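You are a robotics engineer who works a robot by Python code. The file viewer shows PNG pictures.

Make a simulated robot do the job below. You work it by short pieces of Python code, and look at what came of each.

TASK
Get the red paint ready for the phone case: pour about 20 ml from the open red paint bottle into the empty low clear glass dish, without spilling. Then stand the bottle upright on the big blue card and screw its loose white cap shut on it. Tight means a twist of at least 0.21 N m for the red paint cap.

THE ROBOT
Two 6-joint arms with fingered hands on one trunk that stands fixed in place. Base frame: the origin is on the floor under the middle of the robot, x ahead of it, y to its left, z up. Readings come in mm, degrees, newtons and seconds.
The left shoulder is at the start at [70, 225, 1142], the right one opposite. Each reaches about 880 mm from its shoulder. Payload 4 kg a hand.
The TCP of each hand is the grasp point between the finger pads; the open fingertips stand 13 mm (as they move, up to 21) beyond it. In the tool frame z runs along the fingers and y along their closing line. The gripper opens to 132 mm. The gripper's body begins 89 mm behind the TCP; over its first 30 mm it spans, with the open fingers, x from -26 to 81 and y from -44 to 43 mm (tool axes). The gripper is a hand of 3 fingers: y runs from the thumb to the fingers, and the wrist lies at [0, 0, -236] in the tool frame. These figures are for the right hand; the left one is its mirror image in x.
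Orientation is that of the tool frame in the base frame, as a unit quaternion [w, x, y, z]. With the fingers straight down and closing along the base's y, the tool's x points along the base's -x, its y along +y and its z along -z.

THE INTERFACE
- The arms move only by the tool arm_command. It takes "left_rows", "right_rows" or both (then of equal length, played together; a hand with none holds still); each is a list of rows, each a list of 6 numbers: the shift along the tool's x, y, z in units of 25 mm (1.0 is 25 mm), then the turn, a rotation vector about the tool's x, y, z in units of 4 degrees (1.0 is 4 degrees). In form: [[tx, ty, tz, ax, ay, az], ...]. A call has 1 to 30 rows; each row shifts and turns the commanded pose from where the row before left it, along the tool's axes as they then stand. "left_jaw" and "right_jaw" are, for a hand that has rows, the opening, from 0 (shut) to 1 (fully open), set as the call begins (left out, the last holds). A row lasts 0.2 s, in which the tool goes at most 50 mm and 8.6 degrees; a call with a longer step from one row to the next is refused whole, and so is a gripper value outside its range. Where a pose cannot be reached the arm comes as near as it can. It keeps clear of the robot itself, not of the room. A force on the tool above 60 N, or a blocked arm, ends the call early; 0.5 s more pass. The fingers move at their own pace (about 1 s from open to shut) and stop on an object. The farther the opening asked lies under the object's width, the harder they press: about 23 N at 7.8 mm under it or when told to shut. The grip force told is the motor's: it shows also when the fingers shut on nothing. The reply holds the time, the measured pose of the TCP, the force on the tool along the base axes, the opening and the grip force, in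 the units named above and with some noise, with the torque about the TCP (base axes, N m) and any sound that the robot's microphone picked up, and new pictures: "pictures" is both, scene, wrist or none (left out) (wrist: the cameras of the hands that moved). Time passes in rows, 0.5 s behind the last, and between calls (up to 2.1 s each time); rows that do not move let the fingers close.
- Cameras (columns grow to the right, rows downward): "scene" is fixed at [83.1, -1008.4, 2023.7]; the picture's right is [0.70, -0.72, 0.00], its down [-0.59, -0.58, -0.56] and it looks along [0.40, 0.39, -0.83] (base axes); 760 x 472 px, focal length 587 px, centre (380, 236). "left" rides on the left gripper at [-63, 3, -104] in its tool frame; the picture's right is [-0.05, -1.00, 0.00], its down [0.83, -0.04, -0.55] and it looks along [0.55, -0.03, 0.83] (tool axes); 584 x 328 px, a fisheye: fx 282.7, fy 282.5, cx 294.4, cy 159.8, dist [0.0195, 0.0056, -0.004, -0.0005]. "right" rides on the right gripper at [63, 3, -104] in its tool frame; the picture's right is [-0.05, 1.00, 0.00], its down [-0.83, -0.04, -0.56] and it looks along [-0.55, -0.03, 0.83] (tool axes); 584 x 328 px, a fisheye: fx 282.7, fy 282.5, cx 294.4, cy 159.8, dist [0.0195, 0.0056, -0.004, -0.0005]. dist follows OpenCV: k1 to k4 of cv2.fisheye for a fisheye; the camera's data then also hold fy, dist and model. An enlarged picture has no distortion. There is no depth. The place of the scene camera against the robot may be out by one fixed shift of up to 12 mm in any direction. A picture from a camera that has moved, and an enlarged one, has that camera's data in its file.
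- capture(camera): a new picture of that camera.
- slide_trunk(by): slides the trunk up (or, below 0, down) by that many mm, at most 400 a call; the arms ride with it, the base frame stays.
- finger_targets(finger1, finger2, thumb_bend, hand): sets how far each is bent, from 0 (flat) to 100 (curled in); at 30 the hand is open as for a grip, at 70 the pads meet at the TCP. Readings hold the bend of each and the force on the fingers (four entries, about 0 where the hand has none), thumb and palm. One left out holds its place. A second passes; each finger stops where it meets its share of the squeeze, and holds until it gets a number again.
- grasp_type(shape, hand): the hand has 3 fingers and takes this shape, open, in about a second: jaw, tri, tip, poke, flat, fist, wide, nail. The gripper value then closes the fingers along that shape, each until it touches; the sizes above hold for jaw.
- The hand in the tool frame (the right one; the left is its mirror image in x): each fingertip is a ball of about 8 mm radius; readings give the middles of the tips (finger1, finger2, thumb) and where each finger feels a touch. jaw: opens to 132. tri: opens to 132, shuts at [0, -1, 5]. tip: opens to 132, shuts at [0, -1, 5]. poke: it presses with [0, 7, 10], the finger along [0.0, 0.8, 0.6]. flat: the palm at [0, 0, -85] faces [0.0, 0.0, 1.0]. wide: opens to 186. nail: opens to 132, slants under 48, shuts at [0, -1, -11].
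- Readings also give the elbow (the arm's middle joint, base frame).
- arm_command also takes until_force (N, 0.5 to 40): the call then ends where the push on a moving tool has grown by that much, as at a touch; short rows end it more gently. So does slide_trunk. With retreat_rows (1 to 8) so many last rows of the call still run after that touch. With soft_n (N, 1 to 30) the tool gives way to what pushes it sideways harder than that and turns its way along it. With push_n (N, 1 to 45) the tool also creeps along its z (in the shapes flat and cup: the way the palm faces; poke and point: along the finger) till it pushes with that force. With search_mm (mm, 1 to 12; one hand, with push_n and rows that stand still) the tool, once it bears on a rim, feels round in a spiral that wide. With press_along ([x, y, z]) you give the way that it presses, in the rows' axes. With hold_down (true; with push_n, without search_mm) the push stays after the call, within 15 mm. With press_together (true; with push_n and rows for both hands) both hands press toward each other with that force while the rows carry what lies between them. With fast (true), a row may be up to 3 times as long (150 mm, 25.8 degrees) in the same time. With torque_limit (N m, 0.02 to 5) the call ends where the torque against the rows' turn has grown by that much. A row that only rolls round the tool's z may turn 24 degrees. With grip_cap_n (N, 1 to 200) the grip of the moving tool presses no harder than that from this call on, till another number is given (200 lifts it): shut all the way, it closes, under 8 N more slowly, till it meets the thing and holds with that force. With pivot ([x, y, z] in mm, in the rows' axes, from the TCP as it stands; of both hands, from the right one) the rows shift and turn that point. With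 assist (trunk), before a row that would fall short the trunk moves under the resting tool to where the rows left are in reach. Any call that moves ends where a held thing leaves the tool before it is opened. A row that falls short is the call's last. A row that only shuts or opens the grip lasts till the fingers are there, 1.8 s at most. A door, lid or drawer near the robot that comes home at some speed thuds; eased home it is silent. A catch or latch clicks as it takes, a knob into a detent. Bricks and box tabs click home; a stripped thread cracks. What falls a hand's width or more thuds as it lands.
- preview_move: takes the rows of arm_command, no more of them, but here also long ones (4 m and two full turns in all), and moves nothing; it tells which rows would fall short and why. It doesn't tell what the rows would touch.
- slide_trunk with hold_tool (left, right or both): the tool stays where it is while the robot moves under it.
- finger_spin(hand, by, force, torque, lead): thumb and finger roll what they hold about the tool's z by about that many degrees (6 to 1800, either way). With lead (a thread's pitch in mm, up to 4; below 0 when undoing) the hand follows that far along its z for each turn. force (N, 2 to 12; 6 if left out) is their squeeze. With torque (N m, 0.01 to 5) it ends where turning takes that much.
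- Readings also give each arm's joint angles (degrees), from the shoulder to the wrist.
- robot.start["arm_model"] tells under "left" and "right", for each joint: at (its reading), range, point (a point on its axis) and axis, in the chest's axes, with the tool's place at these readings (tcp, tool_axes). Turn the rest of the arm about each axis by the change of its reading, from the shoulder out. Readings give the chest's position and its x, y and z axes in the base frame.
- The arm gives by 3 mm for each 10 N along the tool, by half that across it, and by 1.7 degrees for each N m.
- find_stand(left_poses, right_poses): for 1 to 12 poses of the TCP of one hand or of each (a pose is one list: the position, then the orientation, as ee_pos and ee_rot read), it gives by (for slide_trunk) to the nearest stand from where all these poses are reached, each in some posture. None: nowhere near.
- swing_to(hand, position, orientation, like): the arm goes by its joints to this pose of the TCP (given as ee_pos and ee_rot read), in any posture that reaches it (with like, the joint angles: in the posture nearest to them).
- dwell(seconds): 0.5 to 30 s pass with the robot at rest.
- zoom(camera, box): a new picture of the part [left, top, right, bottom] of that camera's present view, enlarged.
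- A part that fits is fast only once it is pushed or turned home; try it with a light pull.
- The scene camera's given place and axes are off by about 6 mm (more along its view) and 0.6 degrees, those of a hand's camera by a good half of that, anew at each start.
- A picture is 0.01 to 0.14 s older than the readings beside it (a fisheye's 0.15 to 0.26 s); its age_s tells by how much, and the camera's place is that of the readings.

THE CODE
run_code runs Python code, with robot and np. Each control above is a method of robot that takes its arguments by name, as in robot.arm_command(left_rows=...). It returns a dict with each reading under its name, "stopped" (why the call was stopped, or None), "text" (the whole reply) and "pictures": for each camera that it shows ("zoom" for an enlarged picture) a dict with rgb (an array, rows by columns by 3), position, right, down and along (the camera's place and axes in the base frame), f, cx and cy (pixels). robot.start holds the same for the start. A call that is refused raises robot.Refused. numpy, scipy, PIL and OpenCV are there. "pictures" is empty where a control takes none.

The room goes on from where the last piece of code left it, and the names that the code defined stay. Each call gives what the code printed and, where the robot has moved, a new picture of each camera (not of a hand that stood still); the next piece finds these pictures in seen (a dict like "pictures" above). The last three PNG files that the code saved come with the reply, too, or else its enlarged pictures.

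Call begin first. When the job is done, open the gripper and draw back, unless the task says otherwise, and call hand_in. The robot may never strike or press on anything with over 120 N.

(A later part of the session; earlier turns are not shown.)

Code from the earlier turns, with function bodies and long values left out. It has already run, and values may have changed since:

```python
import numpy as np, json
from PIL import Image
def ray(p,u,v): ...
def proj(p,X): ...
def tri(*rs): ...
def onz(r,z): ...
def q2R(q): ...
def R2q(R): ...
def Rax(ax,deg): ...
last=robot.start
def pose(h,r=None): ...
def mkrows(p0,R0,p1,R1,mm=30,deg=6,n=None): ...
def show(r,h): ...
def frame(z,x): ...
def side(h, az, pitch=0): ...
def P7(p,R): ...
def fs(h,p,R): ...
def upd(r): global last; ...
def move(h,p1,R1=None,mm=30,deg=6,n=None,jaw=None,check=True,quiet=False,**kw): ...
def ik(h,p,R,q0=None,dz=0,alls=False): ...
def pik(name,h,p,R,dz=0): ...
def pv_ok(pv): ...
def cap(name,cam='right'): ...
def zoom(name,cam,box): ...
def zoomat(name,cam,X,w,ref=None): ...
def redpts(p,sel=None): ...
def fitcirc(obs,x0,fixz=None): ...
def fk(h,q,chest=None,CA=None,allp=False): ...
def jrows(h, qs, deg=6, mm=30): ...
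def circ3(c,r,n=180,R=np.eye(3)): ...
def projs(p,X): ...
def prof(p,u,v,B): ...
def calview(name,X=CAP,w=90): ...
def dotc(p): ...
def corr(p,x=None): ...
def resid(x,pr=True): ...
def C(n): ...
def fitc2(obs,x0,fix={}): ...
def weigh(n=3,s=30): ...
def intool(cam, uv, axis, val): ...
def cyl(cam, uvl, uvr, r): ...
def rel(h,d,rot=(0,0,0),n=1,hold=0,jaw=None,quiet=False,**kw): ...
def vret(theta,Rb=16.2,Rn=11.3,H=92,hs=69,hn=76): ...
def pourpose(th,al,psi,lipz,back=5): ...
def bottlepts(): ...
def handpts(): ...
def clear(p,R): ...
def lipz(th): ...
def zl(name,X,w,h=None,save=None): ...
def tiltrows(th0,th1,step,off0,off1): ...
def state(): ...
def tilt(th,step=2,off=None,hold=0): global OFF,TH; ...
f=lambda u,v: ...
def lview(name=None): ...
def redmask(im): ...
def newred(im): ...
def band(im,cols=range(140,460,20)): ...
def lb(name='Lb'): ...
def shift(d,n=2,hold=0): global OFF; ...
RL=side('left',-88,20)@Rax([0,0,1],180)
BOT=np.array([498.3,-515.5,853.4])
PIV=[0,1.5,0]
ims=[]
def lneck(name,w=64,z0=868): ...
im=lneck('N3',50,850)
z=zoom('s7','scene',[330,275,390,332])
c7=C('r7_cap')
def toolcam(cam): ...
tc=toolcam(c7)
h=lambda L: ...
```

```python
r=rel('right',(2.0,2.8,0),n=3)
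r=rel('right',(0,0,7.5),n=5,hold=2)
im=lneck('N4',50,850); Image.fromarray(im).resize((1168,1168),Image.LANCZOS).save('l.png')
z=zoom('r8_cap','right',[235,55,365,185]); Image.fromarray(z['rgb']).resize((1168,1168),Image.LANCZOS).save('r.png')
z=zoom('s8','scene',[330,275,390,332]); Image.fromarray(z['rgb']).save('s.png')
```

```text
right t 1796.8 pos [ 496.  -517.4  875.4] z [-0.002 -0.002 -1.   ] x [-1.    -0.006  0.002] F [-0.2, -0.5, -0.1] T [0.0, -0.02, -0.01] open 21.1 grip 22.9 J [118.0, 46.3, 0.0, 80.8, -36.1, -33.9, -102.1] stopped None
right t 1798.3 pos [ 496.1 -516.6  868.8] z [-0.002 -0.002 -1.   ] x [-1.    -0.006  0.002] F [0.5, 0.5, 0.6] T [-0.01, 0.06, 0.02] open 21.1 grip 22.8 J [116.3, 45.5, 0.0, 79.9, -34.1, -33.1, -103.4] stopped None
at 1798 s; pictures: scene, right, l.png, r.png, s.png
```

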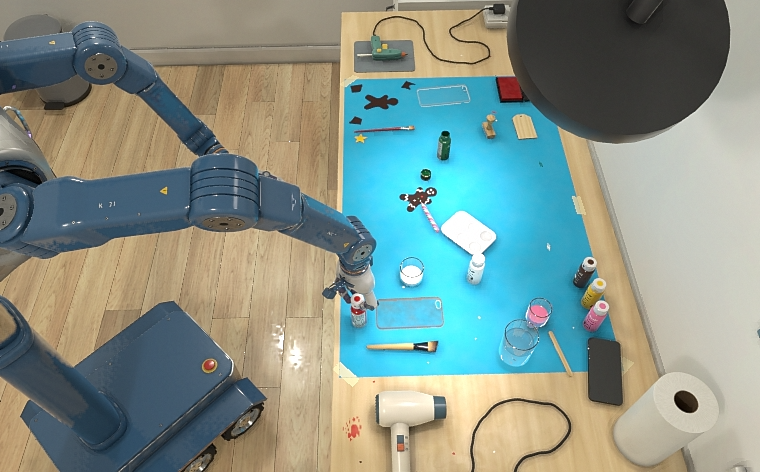

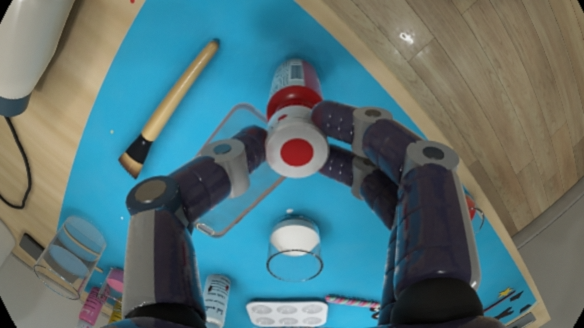

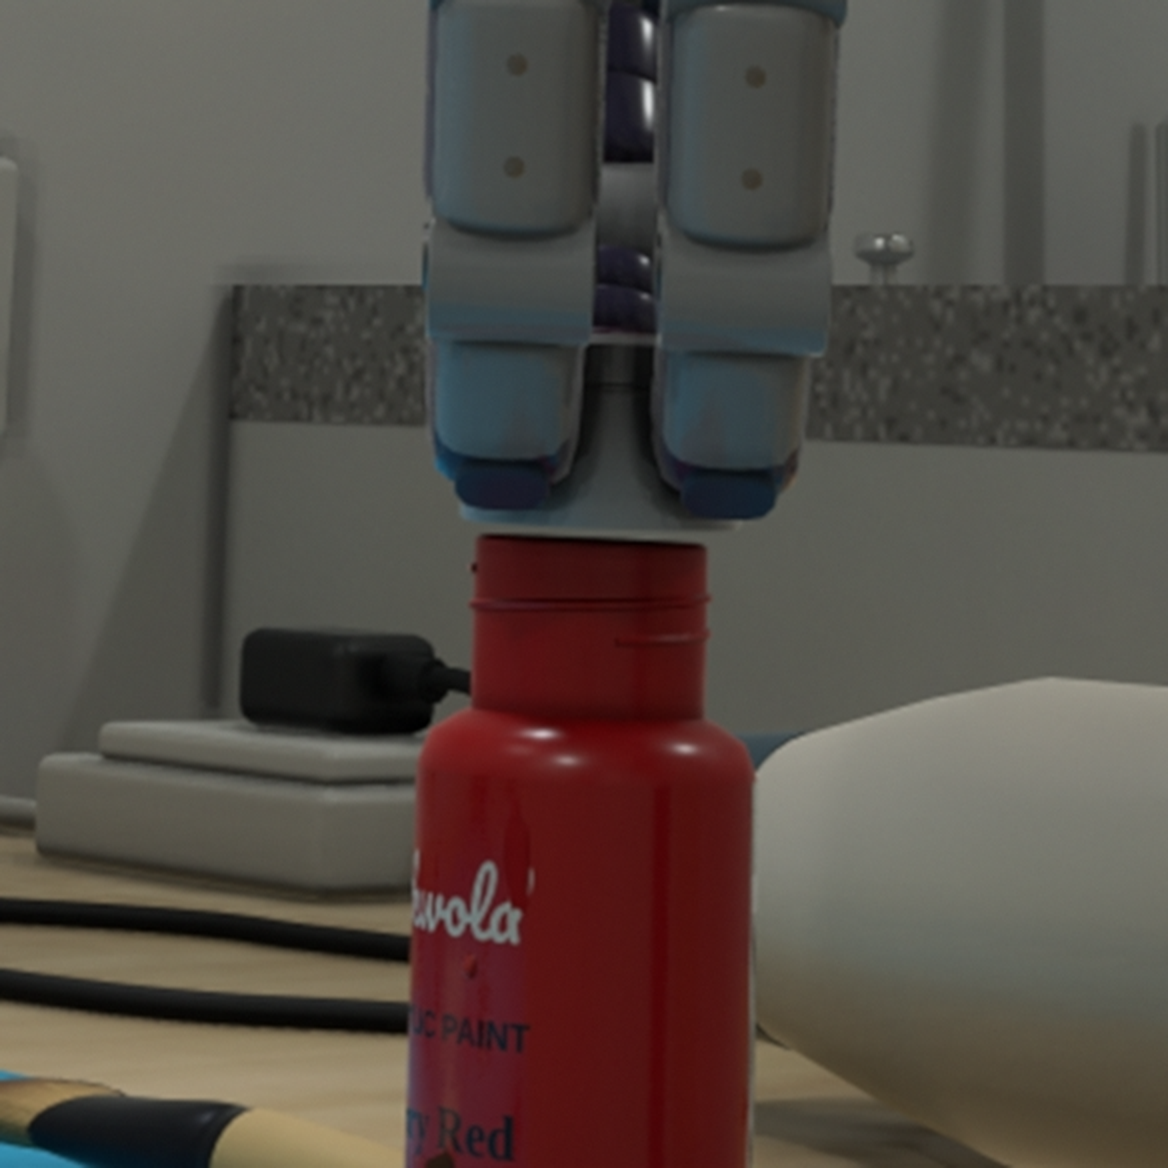

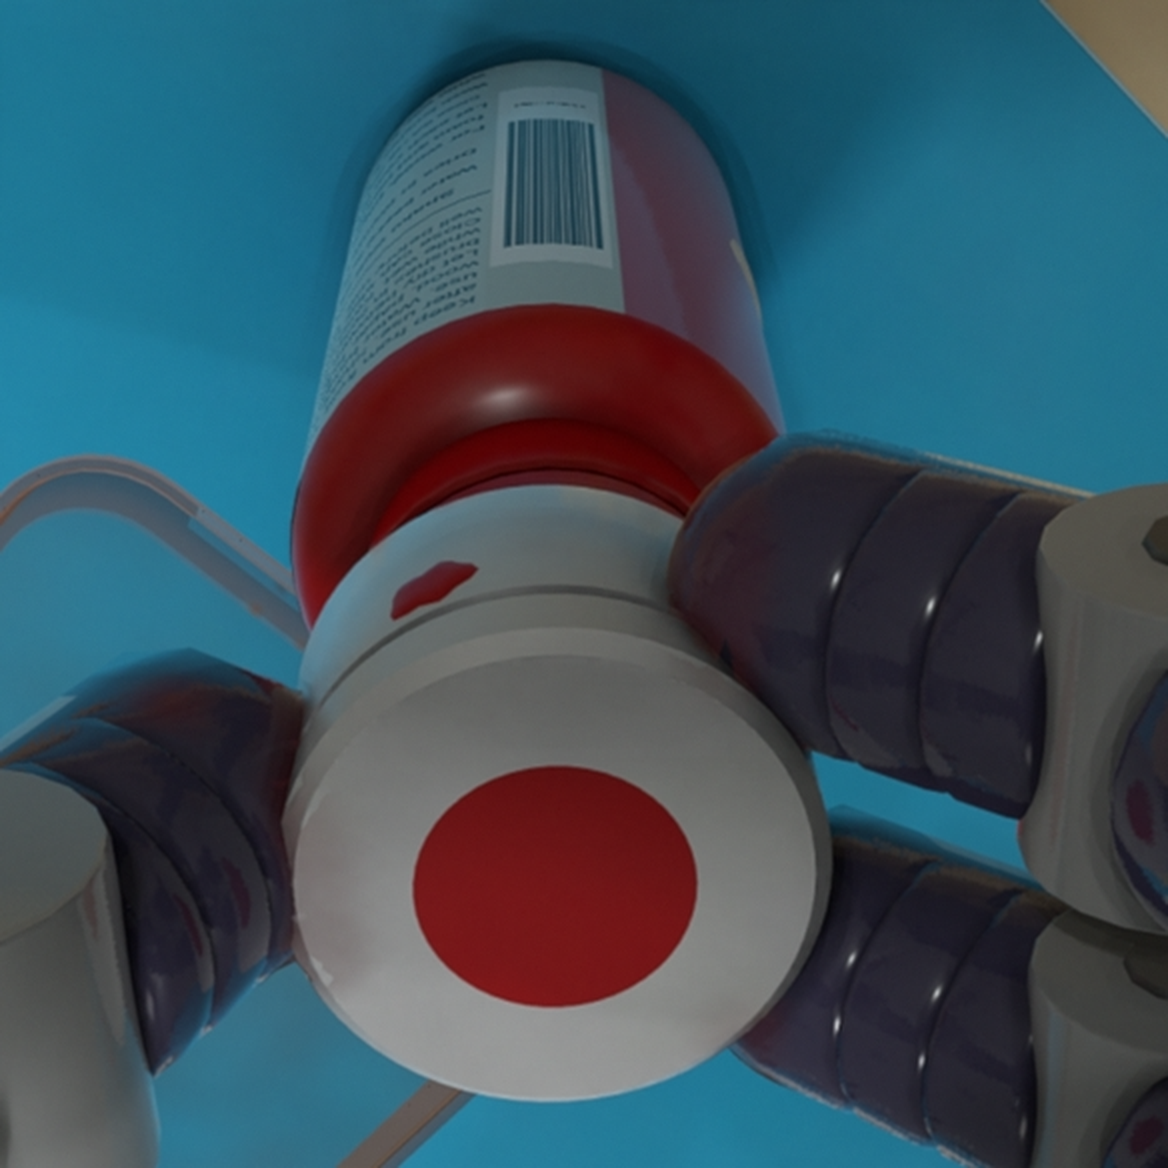

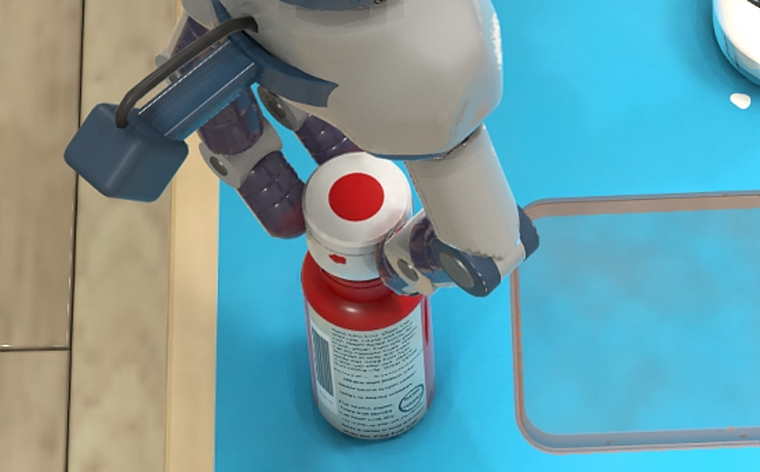

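```python
r=rel('right',(-0.6,0,0),n=2)
r=rel('right',(0,0,15),n=30,until_force=3)
d=upd(robot.dwell(seconds=2)); print(d['right_mean force'],d['right_ee_pos'],[k for k in r if 'sound' in k or 'heard' in k])
im=lneck('N5',50,850); Image.fromarray(im).resize((1168,1168),Image.LANCZOS).save('l.png')
```

```text
right t 1798.8 pos [ 496.1 -516.5  868.9] z [-0.002 -0.002 -1.   ] x [-1.    -0.006  0.002] F [0.1, 0.6, -0.7] T [-0.04, -0.01, -0.03] open 21.1 grip 23.2 J [116.3, 45.5, 0.0, 79.9, -34.1, -33.0, -103.4] stopped None
right t 1805.0 pos [ 497.7 -517.5  854. ] z [-0.002 -0.002 -1.   ] x [-1.    -0.006  0.002] F [-0.3, -0.4, 0.7] T [-0.03, 0.02, -0.01] open 21.2 grip 22.4 J [112.8, 44.1, 0.0, 77.7, -29.5, -31.8, -106.5] stopped None
[-0.26, 0.09, 0.5] [497.7, -517.5, 854.0] []
at 1807 s; pictures: scene, right, l.png
```

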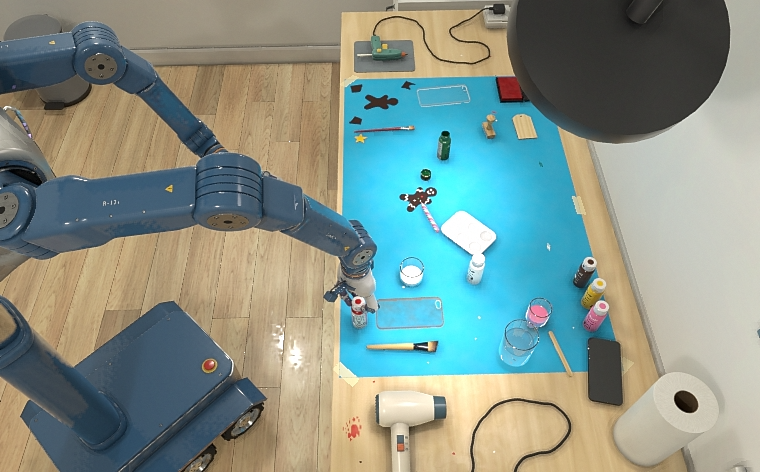

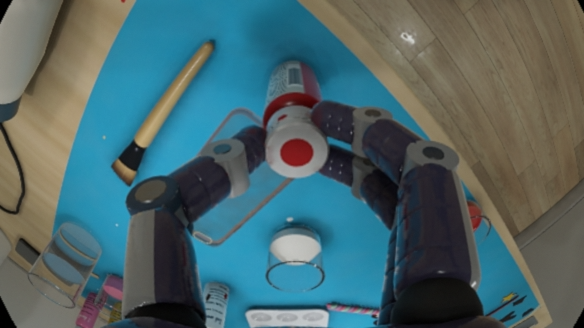

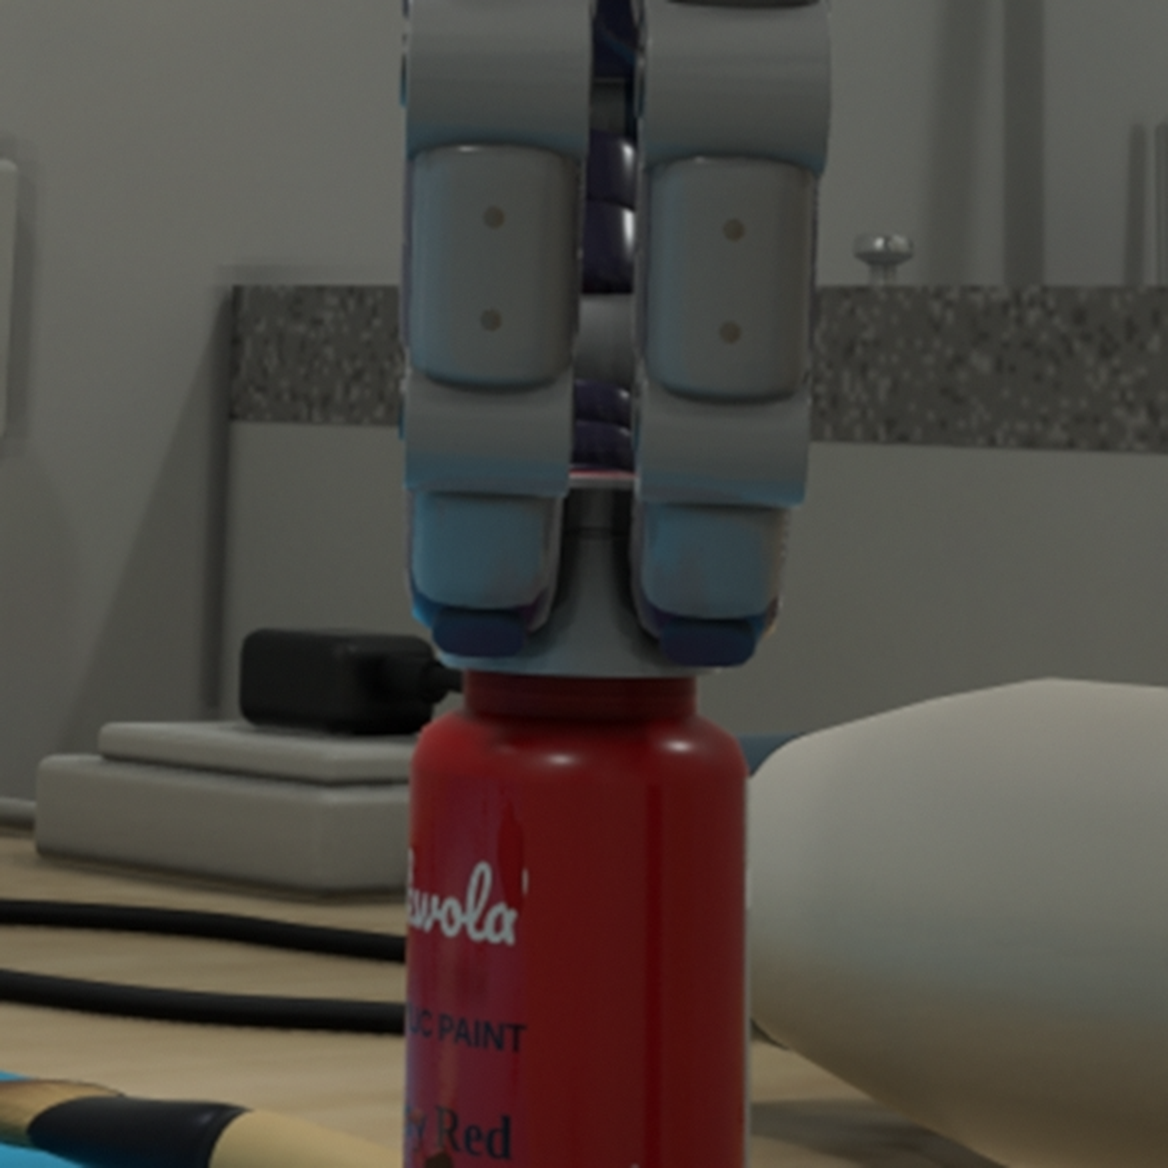

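```python
r=rel('right',(1.0,0,0),n=2,hold=2)
r=rel('right',(0,0,5),n=15,until_force=3)
d=upd(robot.dwell(seconds=2)); print(d['right_mean force'],d['right_ee_pos'])
print(r['text'][-400:])
im=lneck('N6',50,850); Image.fromarray(im).resize((1168,1168),Image.LANCZOS).save('l.png')
```

```text
right t 1808.1 pos [ 497.  -515.9  855.7] z [-0.002 -0.002 -1.   ] x [-1.    -0.006  0.002] F [0.5, -0.3, 0.4] T [0.01, -0.02, 0.04] open 21.2 grip 23.0 J [113.1, 44.3, 0.0, 78.2, -30.2, -31.6, -106.0] stopped None
right t 1810.3 pos [ 496.7 -515.6  855.5] z [-0.002 -0.002 -1.   ] x [-1.    -0.006  0.002] F [0.0, -0.7, 0.8] T [-0.04, -0.01, 0.0] open 21.2 grip 22.3 J [113.1, 44.3, 0.0, 78.2, -30.2, -31.6, -106.0] stopped stopped in row 8 (right hand): the force on the tool changed by as much as was asked; the commanded pose now lies on the row's line, as far along as the tool got
[0.28, -0.31, 0.89] [496.8, -515.7, 855.4]
 1354.0]
right joints allow a turn about the tool's z of: [280.0, -60.0]
trunk travel left (down, up): [-824.0, 16.0]
chest position: [25.1, -0.4, 1292.1]
chest axes: [[0.9998, 0.0, -0.0191], [0.0, 1.0, -0.0001], [0.0191, 0.0001, 0.9998]]
stopped in row 8 (right hand): the force on the tool changed by as much as was asked; the commanded pose now lies on the row's line, as far along as the tool got
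at 1813 s; pictures: scene, l.png
```

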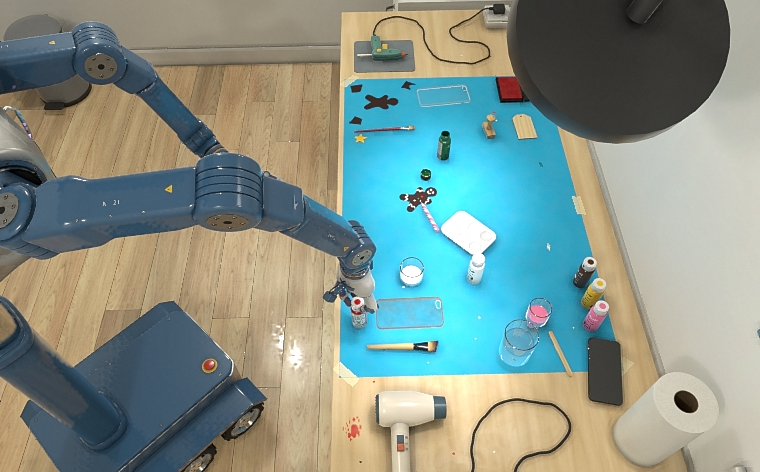

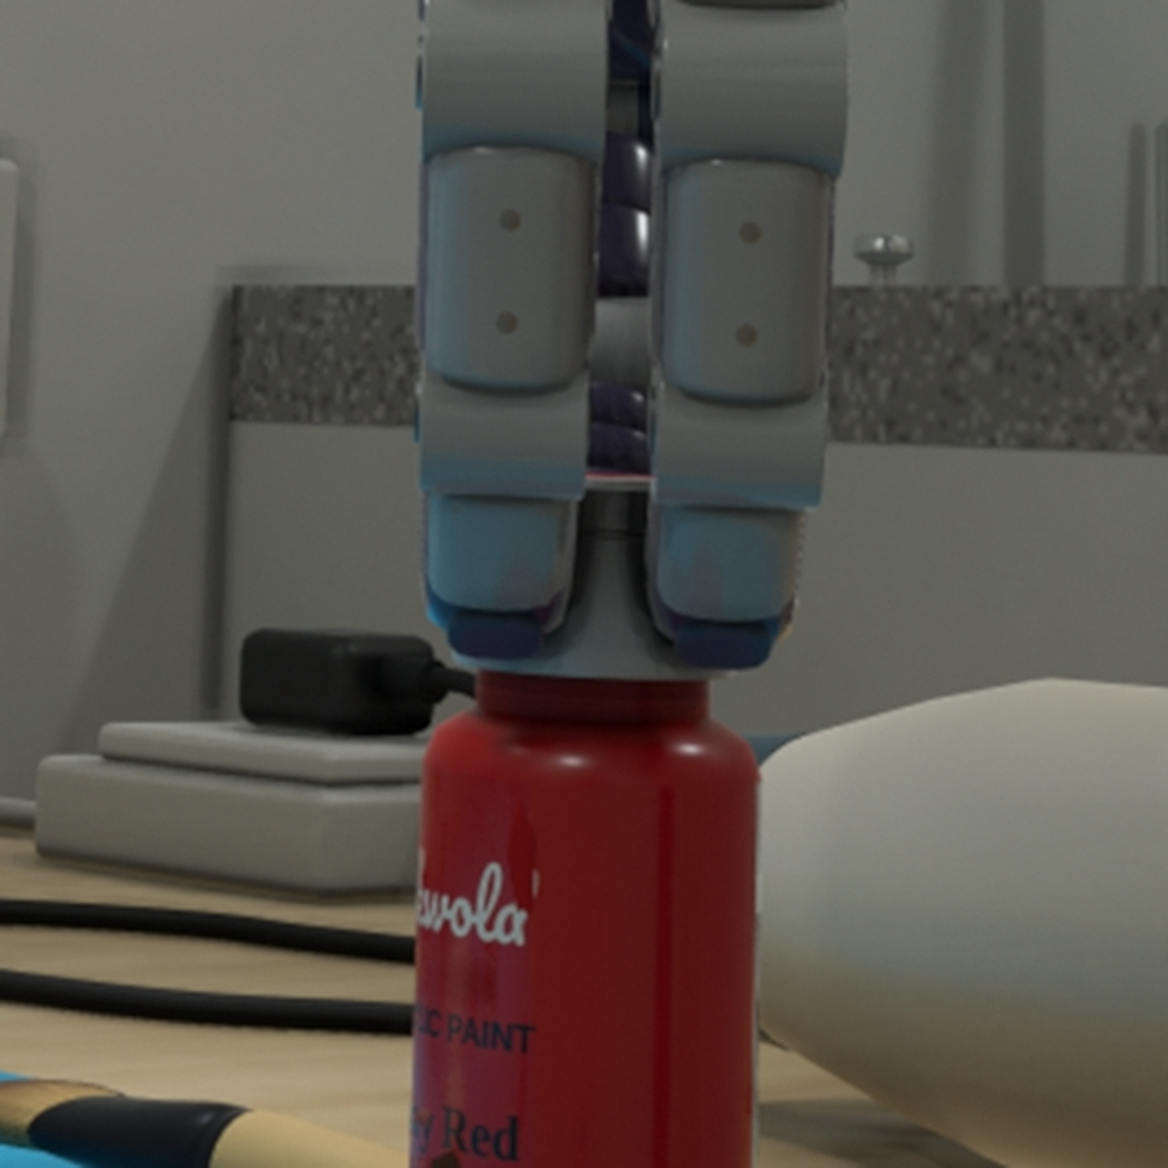

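```python
def lbot(name='Nb',w=84):
    z=zl(name,np.r_[BOT[:2],815],w); return z['rgb'][::-1,::-1].copy()
def extra(r):
    print([l for l in r['text'].split('\n') if not l.startswith(('left','right_','chest','trunk','time'))], r['right_finger forces'])
im0=lbot('Nb0')
r=rel('right',(0,0,0),rot=(0,0,90),n=18,pivot=PIV,push_n=8,torque_limit=0.25); extra(r)
im1=lbot(); Image.fromarray(np.hstack([im0,im1])).save('l.png')
```

```text
right t 1816.6 pos [ 494.5 -515.   853.6] z [ 0.006  0.003 -1.   ] x [-0.003  1.     0.003] F [1.3, -0.5, 9.4] T [-0.02, -0.05, 0.03] open 21.4 grip 23.2 J [112.9, 44.4, 0.0, 78.5, -29.8, -30.9, -16.3] stopped None
["right joints allow a turn about the tool's z of: [190.0, -150.0]"] [13.9, 12.8, 0.0, 0.0, 22.0, 0.0]
at 1817 s; pictures: scene, right, l.png
```

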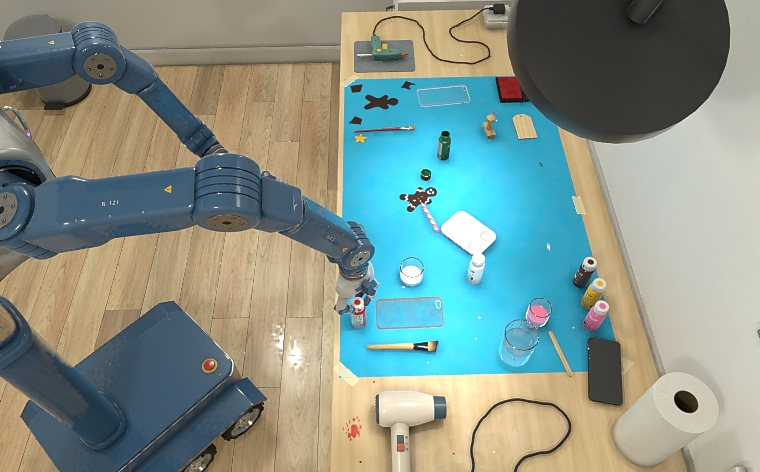

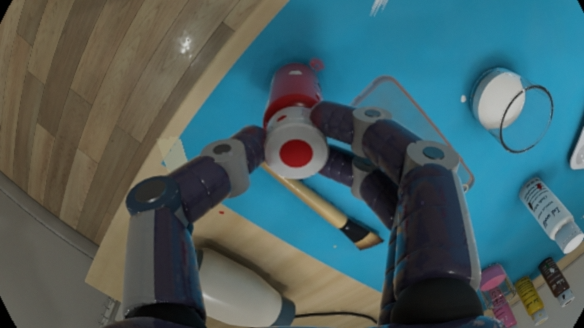

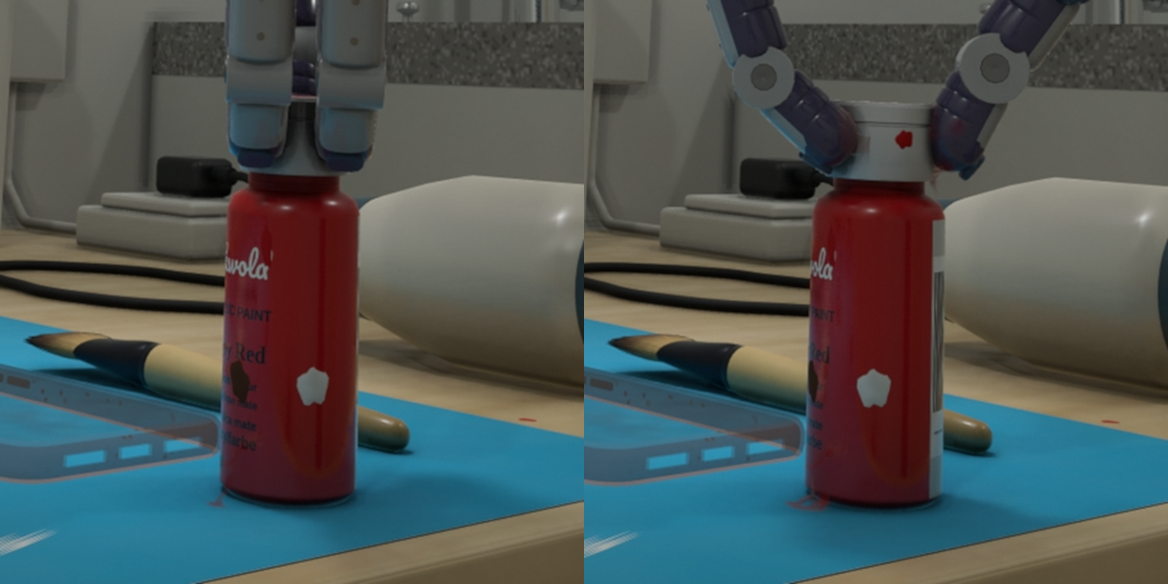

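```python
def screw(deg,push,lim,step=5,pre=5,**kw):
    n=int(np.ceil(abs(deg)/step)); rows=[[0]*6]*pre+[[0,0,0,0,0,deg/n/4]]*n
    r=upd(robot.arm_command(right_rows=rows,pivot=PIV,push_n=push,torque_limit=lim,**kw)); show(r,'right'); extra(r); return r
im0=im1
r=screw(90,15,0.25)
im1=lbot(); Image.fromarray(np.hstack([im0,im1])).save('l.png')
```

```text
right t 1822.1 pos [ 499.  -512.1  851.6] z [ 0.004 -0.002 -1.   ] x [1.    0.01  0.004] F [0.6, 0.4, 13.0] T [-0.06, -0.01, 0.05] open 22.2 grip 23.1 J [111.9, 43.4, 0.0, 77.6, -28.5, -30.8, 72.9] stopped None
["right joints allow a turn about the tool's z of: [100.0, -240.0]"] [15.0, 14.0, 0.0, 0.0, 25.0, 0.1]
at 1822 s; pictures: scene, right, l.png
```

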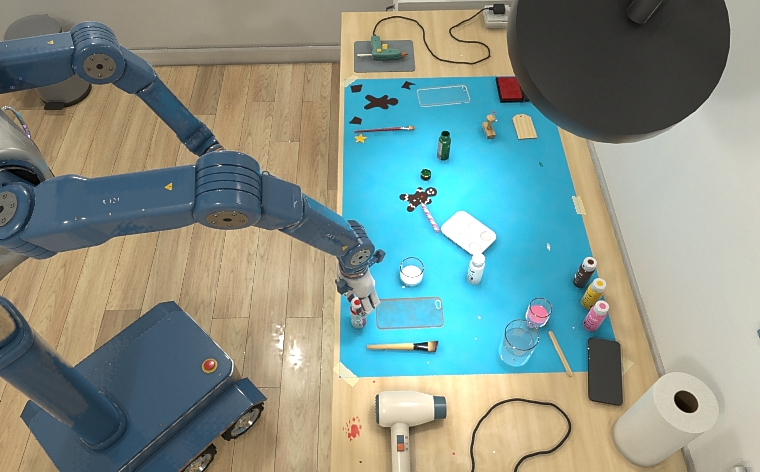

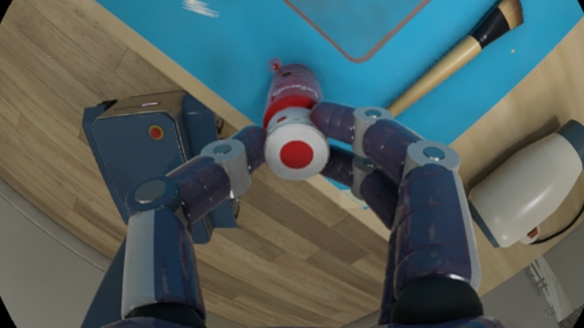

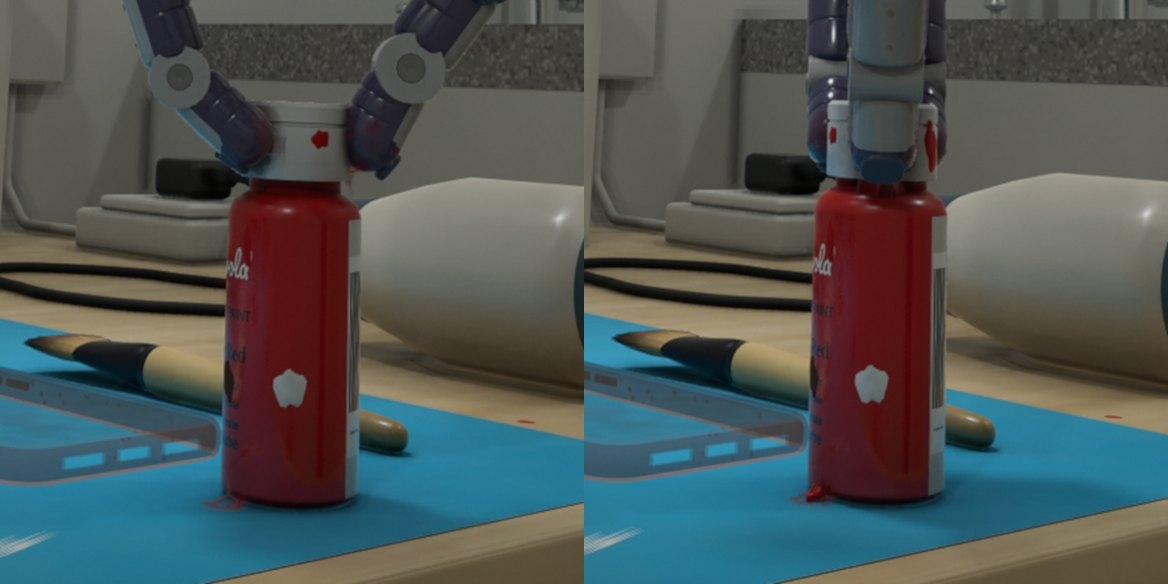

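```python
im0=im1
r=screw(88,20,0.25)
im1=lbot(); Image.fromarray(np.hstack([im0,im1])).save('l.png')
print(r['right_touch'])
im=lneck('N7',50,840); Image.fromarray(im).resize((876,876),Image.LANCZOS).save('l2.png')
```

```text
right t 1827.4 pos [ 498.9 -514.4  848.9] z [ 0.    -0.003 -1.   ] x [ 0.035 -0.999  0.003] F [-1.2, -2.9, 19.0] T [-0.04, 0.09, 0.03] open 23.2 grip 22.9 J [111.2, 43.0, 0.0, 76.8, -27.3, -31.0, 160.5] stopped None
["right joints allow a turn about the tool's z of: [10.0, -320.0]"] [16.6, 14.6, 0.0, 0.1, 25.1, 0.0]
[[8.9, 13.1, 4.2], [-8.8, 13.7, 3.5], [-0.2, -11.8, 2.9]]
at 1828 s; pictures: scene, right, l.png, l2.png
```

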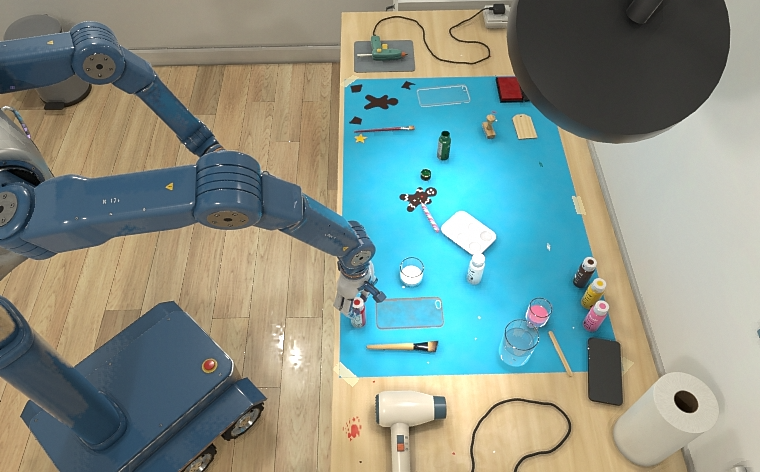

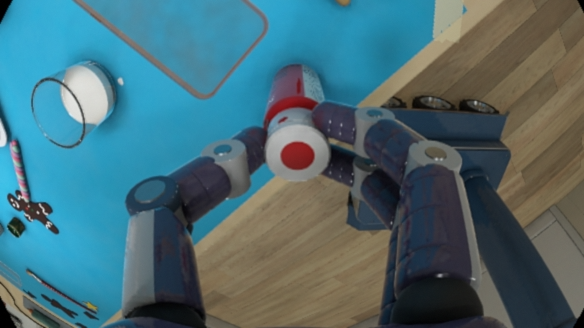

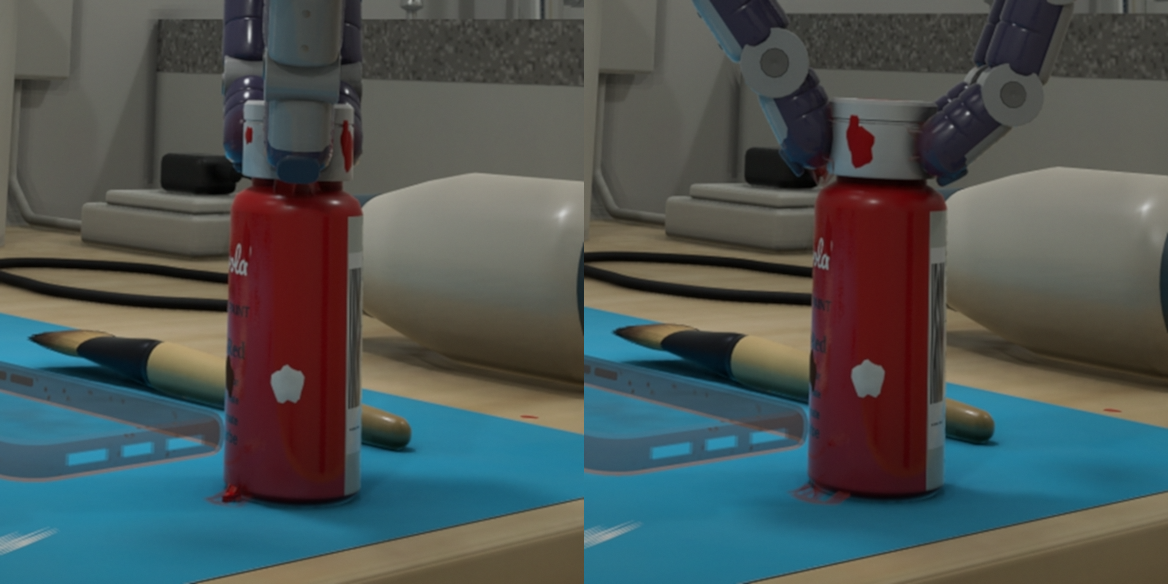

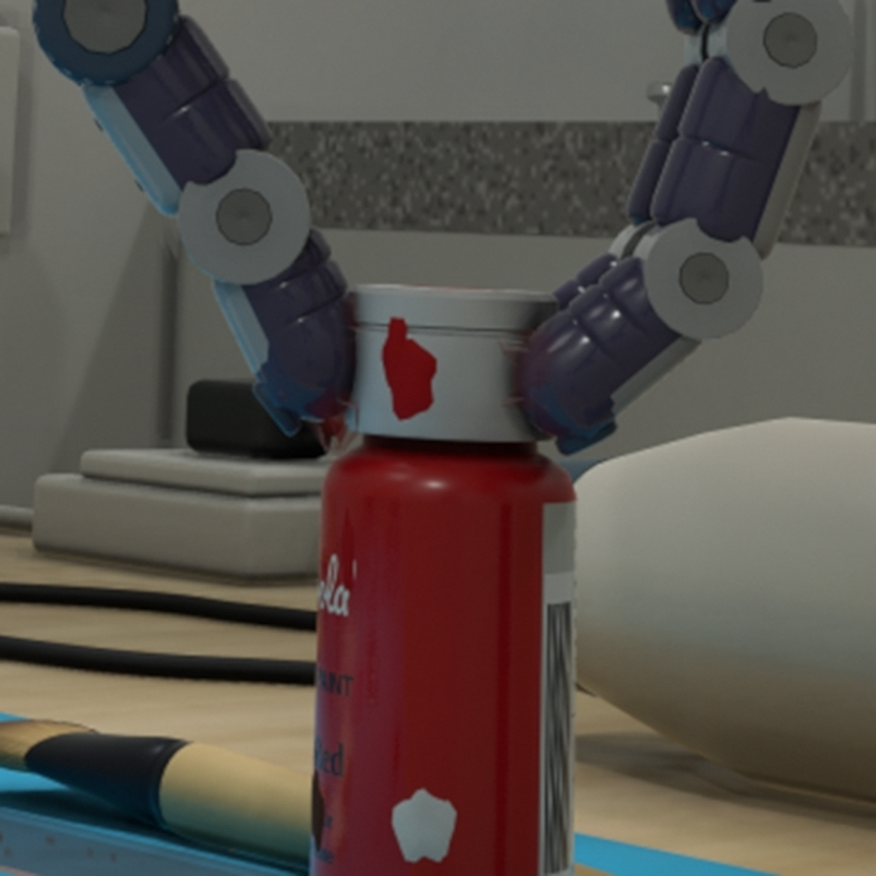

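```python
r=rel('right',(0,0,0),n=10,push_n=1.5)
r=rel('right',(0,0,0),n=3,jaw=0.3)
r=rel('right',(0,0,0),n=2,jaw=0.36)
im0=lbot()
r=rel('right',(0,0,-4),n=2)
r=rel('right',(0,0,0),rot=(0,0,-180),n=20,pivot=PIV,hold=2)
im1=lbot(); Image.fromarray(np.hstack([im0,im1])).save('l.png')
z=zoom('r9_cap','right',[200,60,390,250]); Image.fromarray(z['rgb']).save('r.png')
```

```text
right t 1830.2 pos [ 498.4 -514.3  851.7] z [ 0. -0. -1.] x [ 0.034 -0.999  0.   ] F [-0.3, 0.5, 2.8] T [0.01, 0.04, -0.04] open 22.7 grip 23.1 J [112.0, 43.6, 0.0, 77.5, -28.6, -31.3, 161.3] stopped None
right t 1831.9 pos [ 498.8 -514.   851.2] z [-0.001 -0.001 -1.   ] x [ 0.034 -0.999  0.001] F [0.1, 0.7, -0.5] T [0.02, 0.04, 0.01] open 38.8 grip 0.0 J [112.0, 43.5, 0.0, 77.6, -28.7, -31.1, 161.5] stopped None
right t 1833.3 pos [ 498.8 -513.9  851.3] z [-0.001 -0.001 -1.   ] x [ 0.034 -0.999  0.001] F [-0.3, -0.6, 0.3] T [0.01, -0.01, -0.02] open 46.0 grip 0.2 J [112.0, 43.5, 0.0, 77.6, -28.7, -31.1, 161.5] stopped None
right t 1835.4 pos [ 498.  -514.2  855.6] z [-0.001 -0.001 -1.   ] x [ 0.034 -0.999  0.001] F [-0.4, -0.1, -1.1] T [0.02, 0.01, 0.0] open 46.0 grip 0.0 J [113.0, 44.0, 0.0, 78.3, -30.1, -31.4, 162.4] stopped None
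right t 1840.2 pos [ 494.2 -514.1  854.9] z [-0.002  0.007 -1.   ] x [-0.04   0.999  0.007] F [-0.4, -0.2, -1.1] T [0.01, -0.01, 0.04] open 46.0 grip 0.0 J [113.4, 44.6, 0.0, 78.7, -30.2, -31.5, -18.2] stopped None
at 1843 s; pictures: scene, right, l.png, r.png
```

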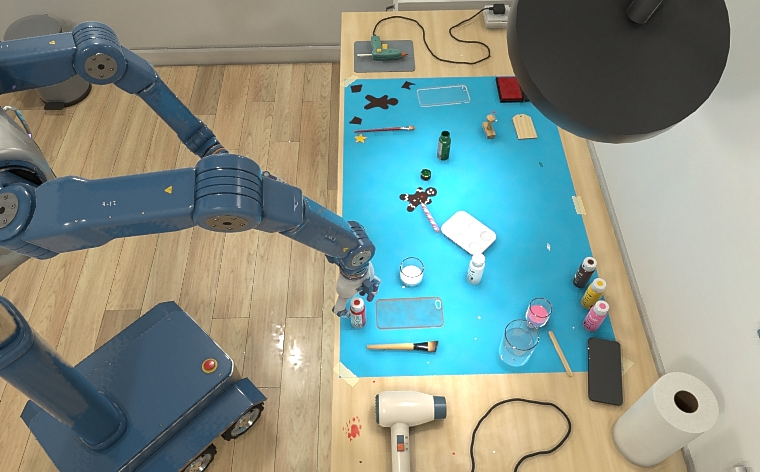

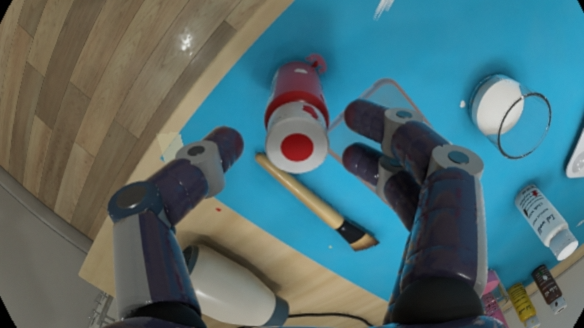

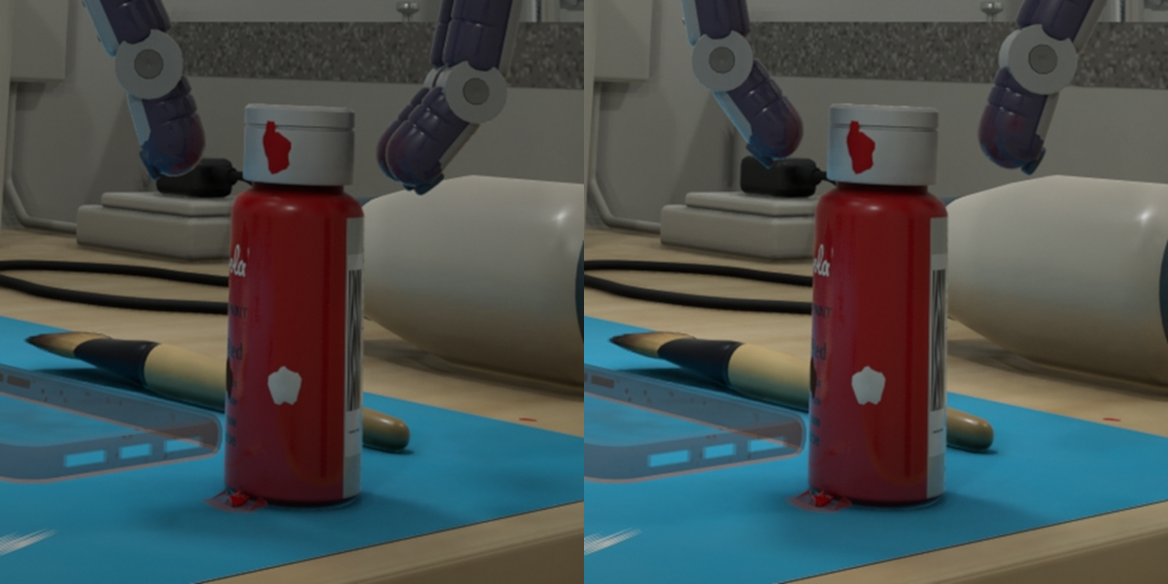

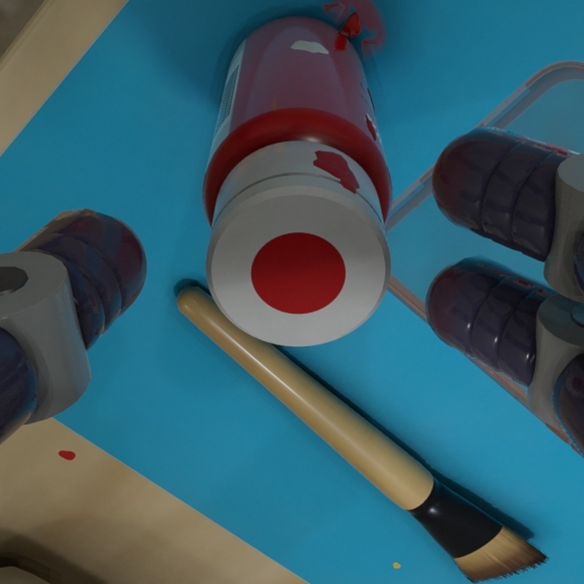

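```python
r=rel('right',(2.2,0,0),n=3,hold=2)
r=rel('right',(0,0,0),n=3,jaw=0.25)
r=rel('right',(0,0,0),n=5,jaw=0.0); print(r['right_touch'],r['right_mean force'])
im0=lbot()
r=screw(60,22,0.26,step=3)
im1=lbot(); Image.fromarray(np.hstack([im0,im1])).save('l.png')
print(r['right_touch'])
```

```text
right t 1846.8 pos [ 494.7 -512.1  854.4] z [-0.002  0.007 -1.   ] x [-0.037  0.999  0.007] F [-0.8, 1.4, 0.0] T [0.0, 0.0, 0.01] open 46.0 grip 0.0 J [113.4, 44.4, 0.0, 78.9, -30.2, -31.4, -17.7] stopped None
right t 1848.3 pos [ 494.7 -512.1  854.4] z [-0.002  0.007 -1.   ] x [-0.037  0.999  0.007] F [0.0, -0.5, 0.8] T [0.0, -0.04, -0.01] open 33.8 grip 0.0 J [113.4, 44.4, 0.0, 78.9, -30.2, -31.4, -17.7] stopped None
right t 1851.0 pos [ 494.7 -512.1  854.2] z [-0.002  0.007 -1.   ] x [-0.037  0.999  0.007] F [-0.3, -1.0, -0.4] T [-0.03, -0.03, 0.0] open 20.3 grip 22.9 J [113.3, 44.4, 0.0, 78.9, -30.2, -31.3, -17.7] stopped None
[[8.3, 11.6, 5.3], [-9.1, 15.0, 5.3], [0.1, -12.1, 2.7]] [-0.01, -0.18, -0.11]
right t 1856.8 pos [ 497.  -510.2  850.1] z [ 0.002 -0.001 -1.   ] x [0.844 0.536 0.001] F [-0.7, 2.4, 20.9] T [-0.03, 0.02, 0.06] open 23.3 grip 22.8 J [111.6, 43.1, 0.0, 77.6, -27.8, -30.6, 40.7] stopped None
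["right joints allow a turn about the tool's z of: [130.0, -210.0]"] [13.9, 13.0, 0.0, 0.1, 27.2, 0.0]
[[8.0, 11.9, 3.5], [-9.1, 14.9, 3.9], [0.0, -11.8, 2.4]]
at 1857 s; pictures: scene, right, l.png
```

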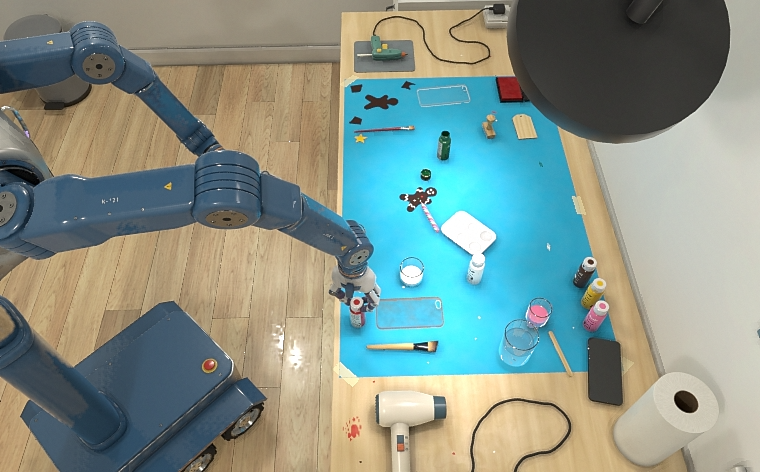

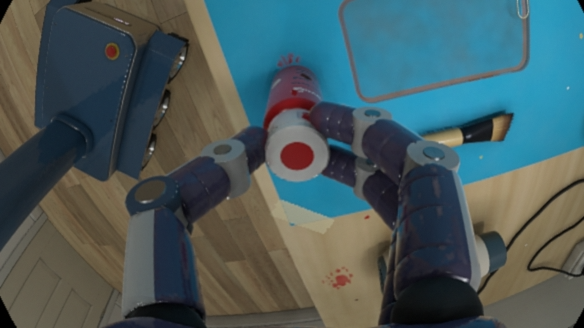

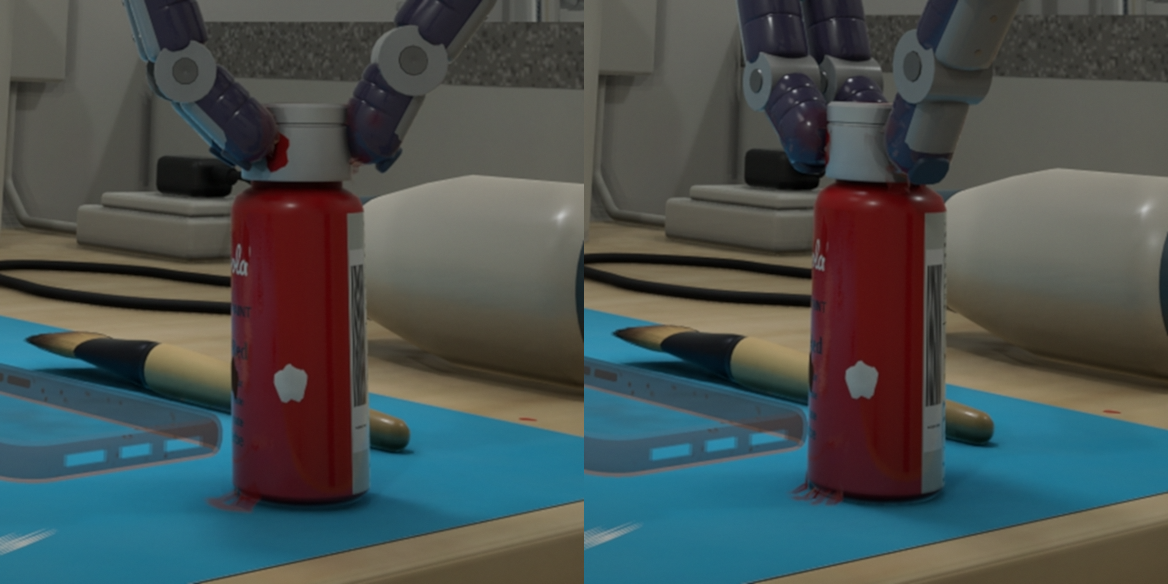

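```python
im0=im1
r=screw(60,25,0.24,step=3,pre=2)
im1=lbot(); Image.fromarray(np.hstack([im0,im1])).save('l.png')
print(r['right_touch'])
T=[upd(robot.dwell(seconds=0.5))['right_wrist_torque'] for i in range(8)]; print(np.mean(T,0),last['right_mean force'])
```

```text
right t 1862.3 pos [ 500.2 -510.4  847.8] z [ 0.004 -0.007 -1.   ] x [ 0.888 -0.46   0.007] F [0.6, 0.4, 23.8] T [-0.03, 0.03, 0.15] open 23.9 grip 22.7 J [110.9, 42.6, 0.0, 77.1, -27.3, -30.3, 100.6] stopped None
["right joints allow a turn about the tool's z of: [70.0, -260.0]"] [16.7, 13.4, 0.1, 0.0, 27.0, 0.0]
[[8.8, 12.9, 3.8], [-8.7, 15.3, 4.0], [-0.5, -11.9, 2.2]]
[-0.06   0.022  0.158] [0.32, -0.13, 24.77]
at 1867 s; pictures: scene, right, l.png
```

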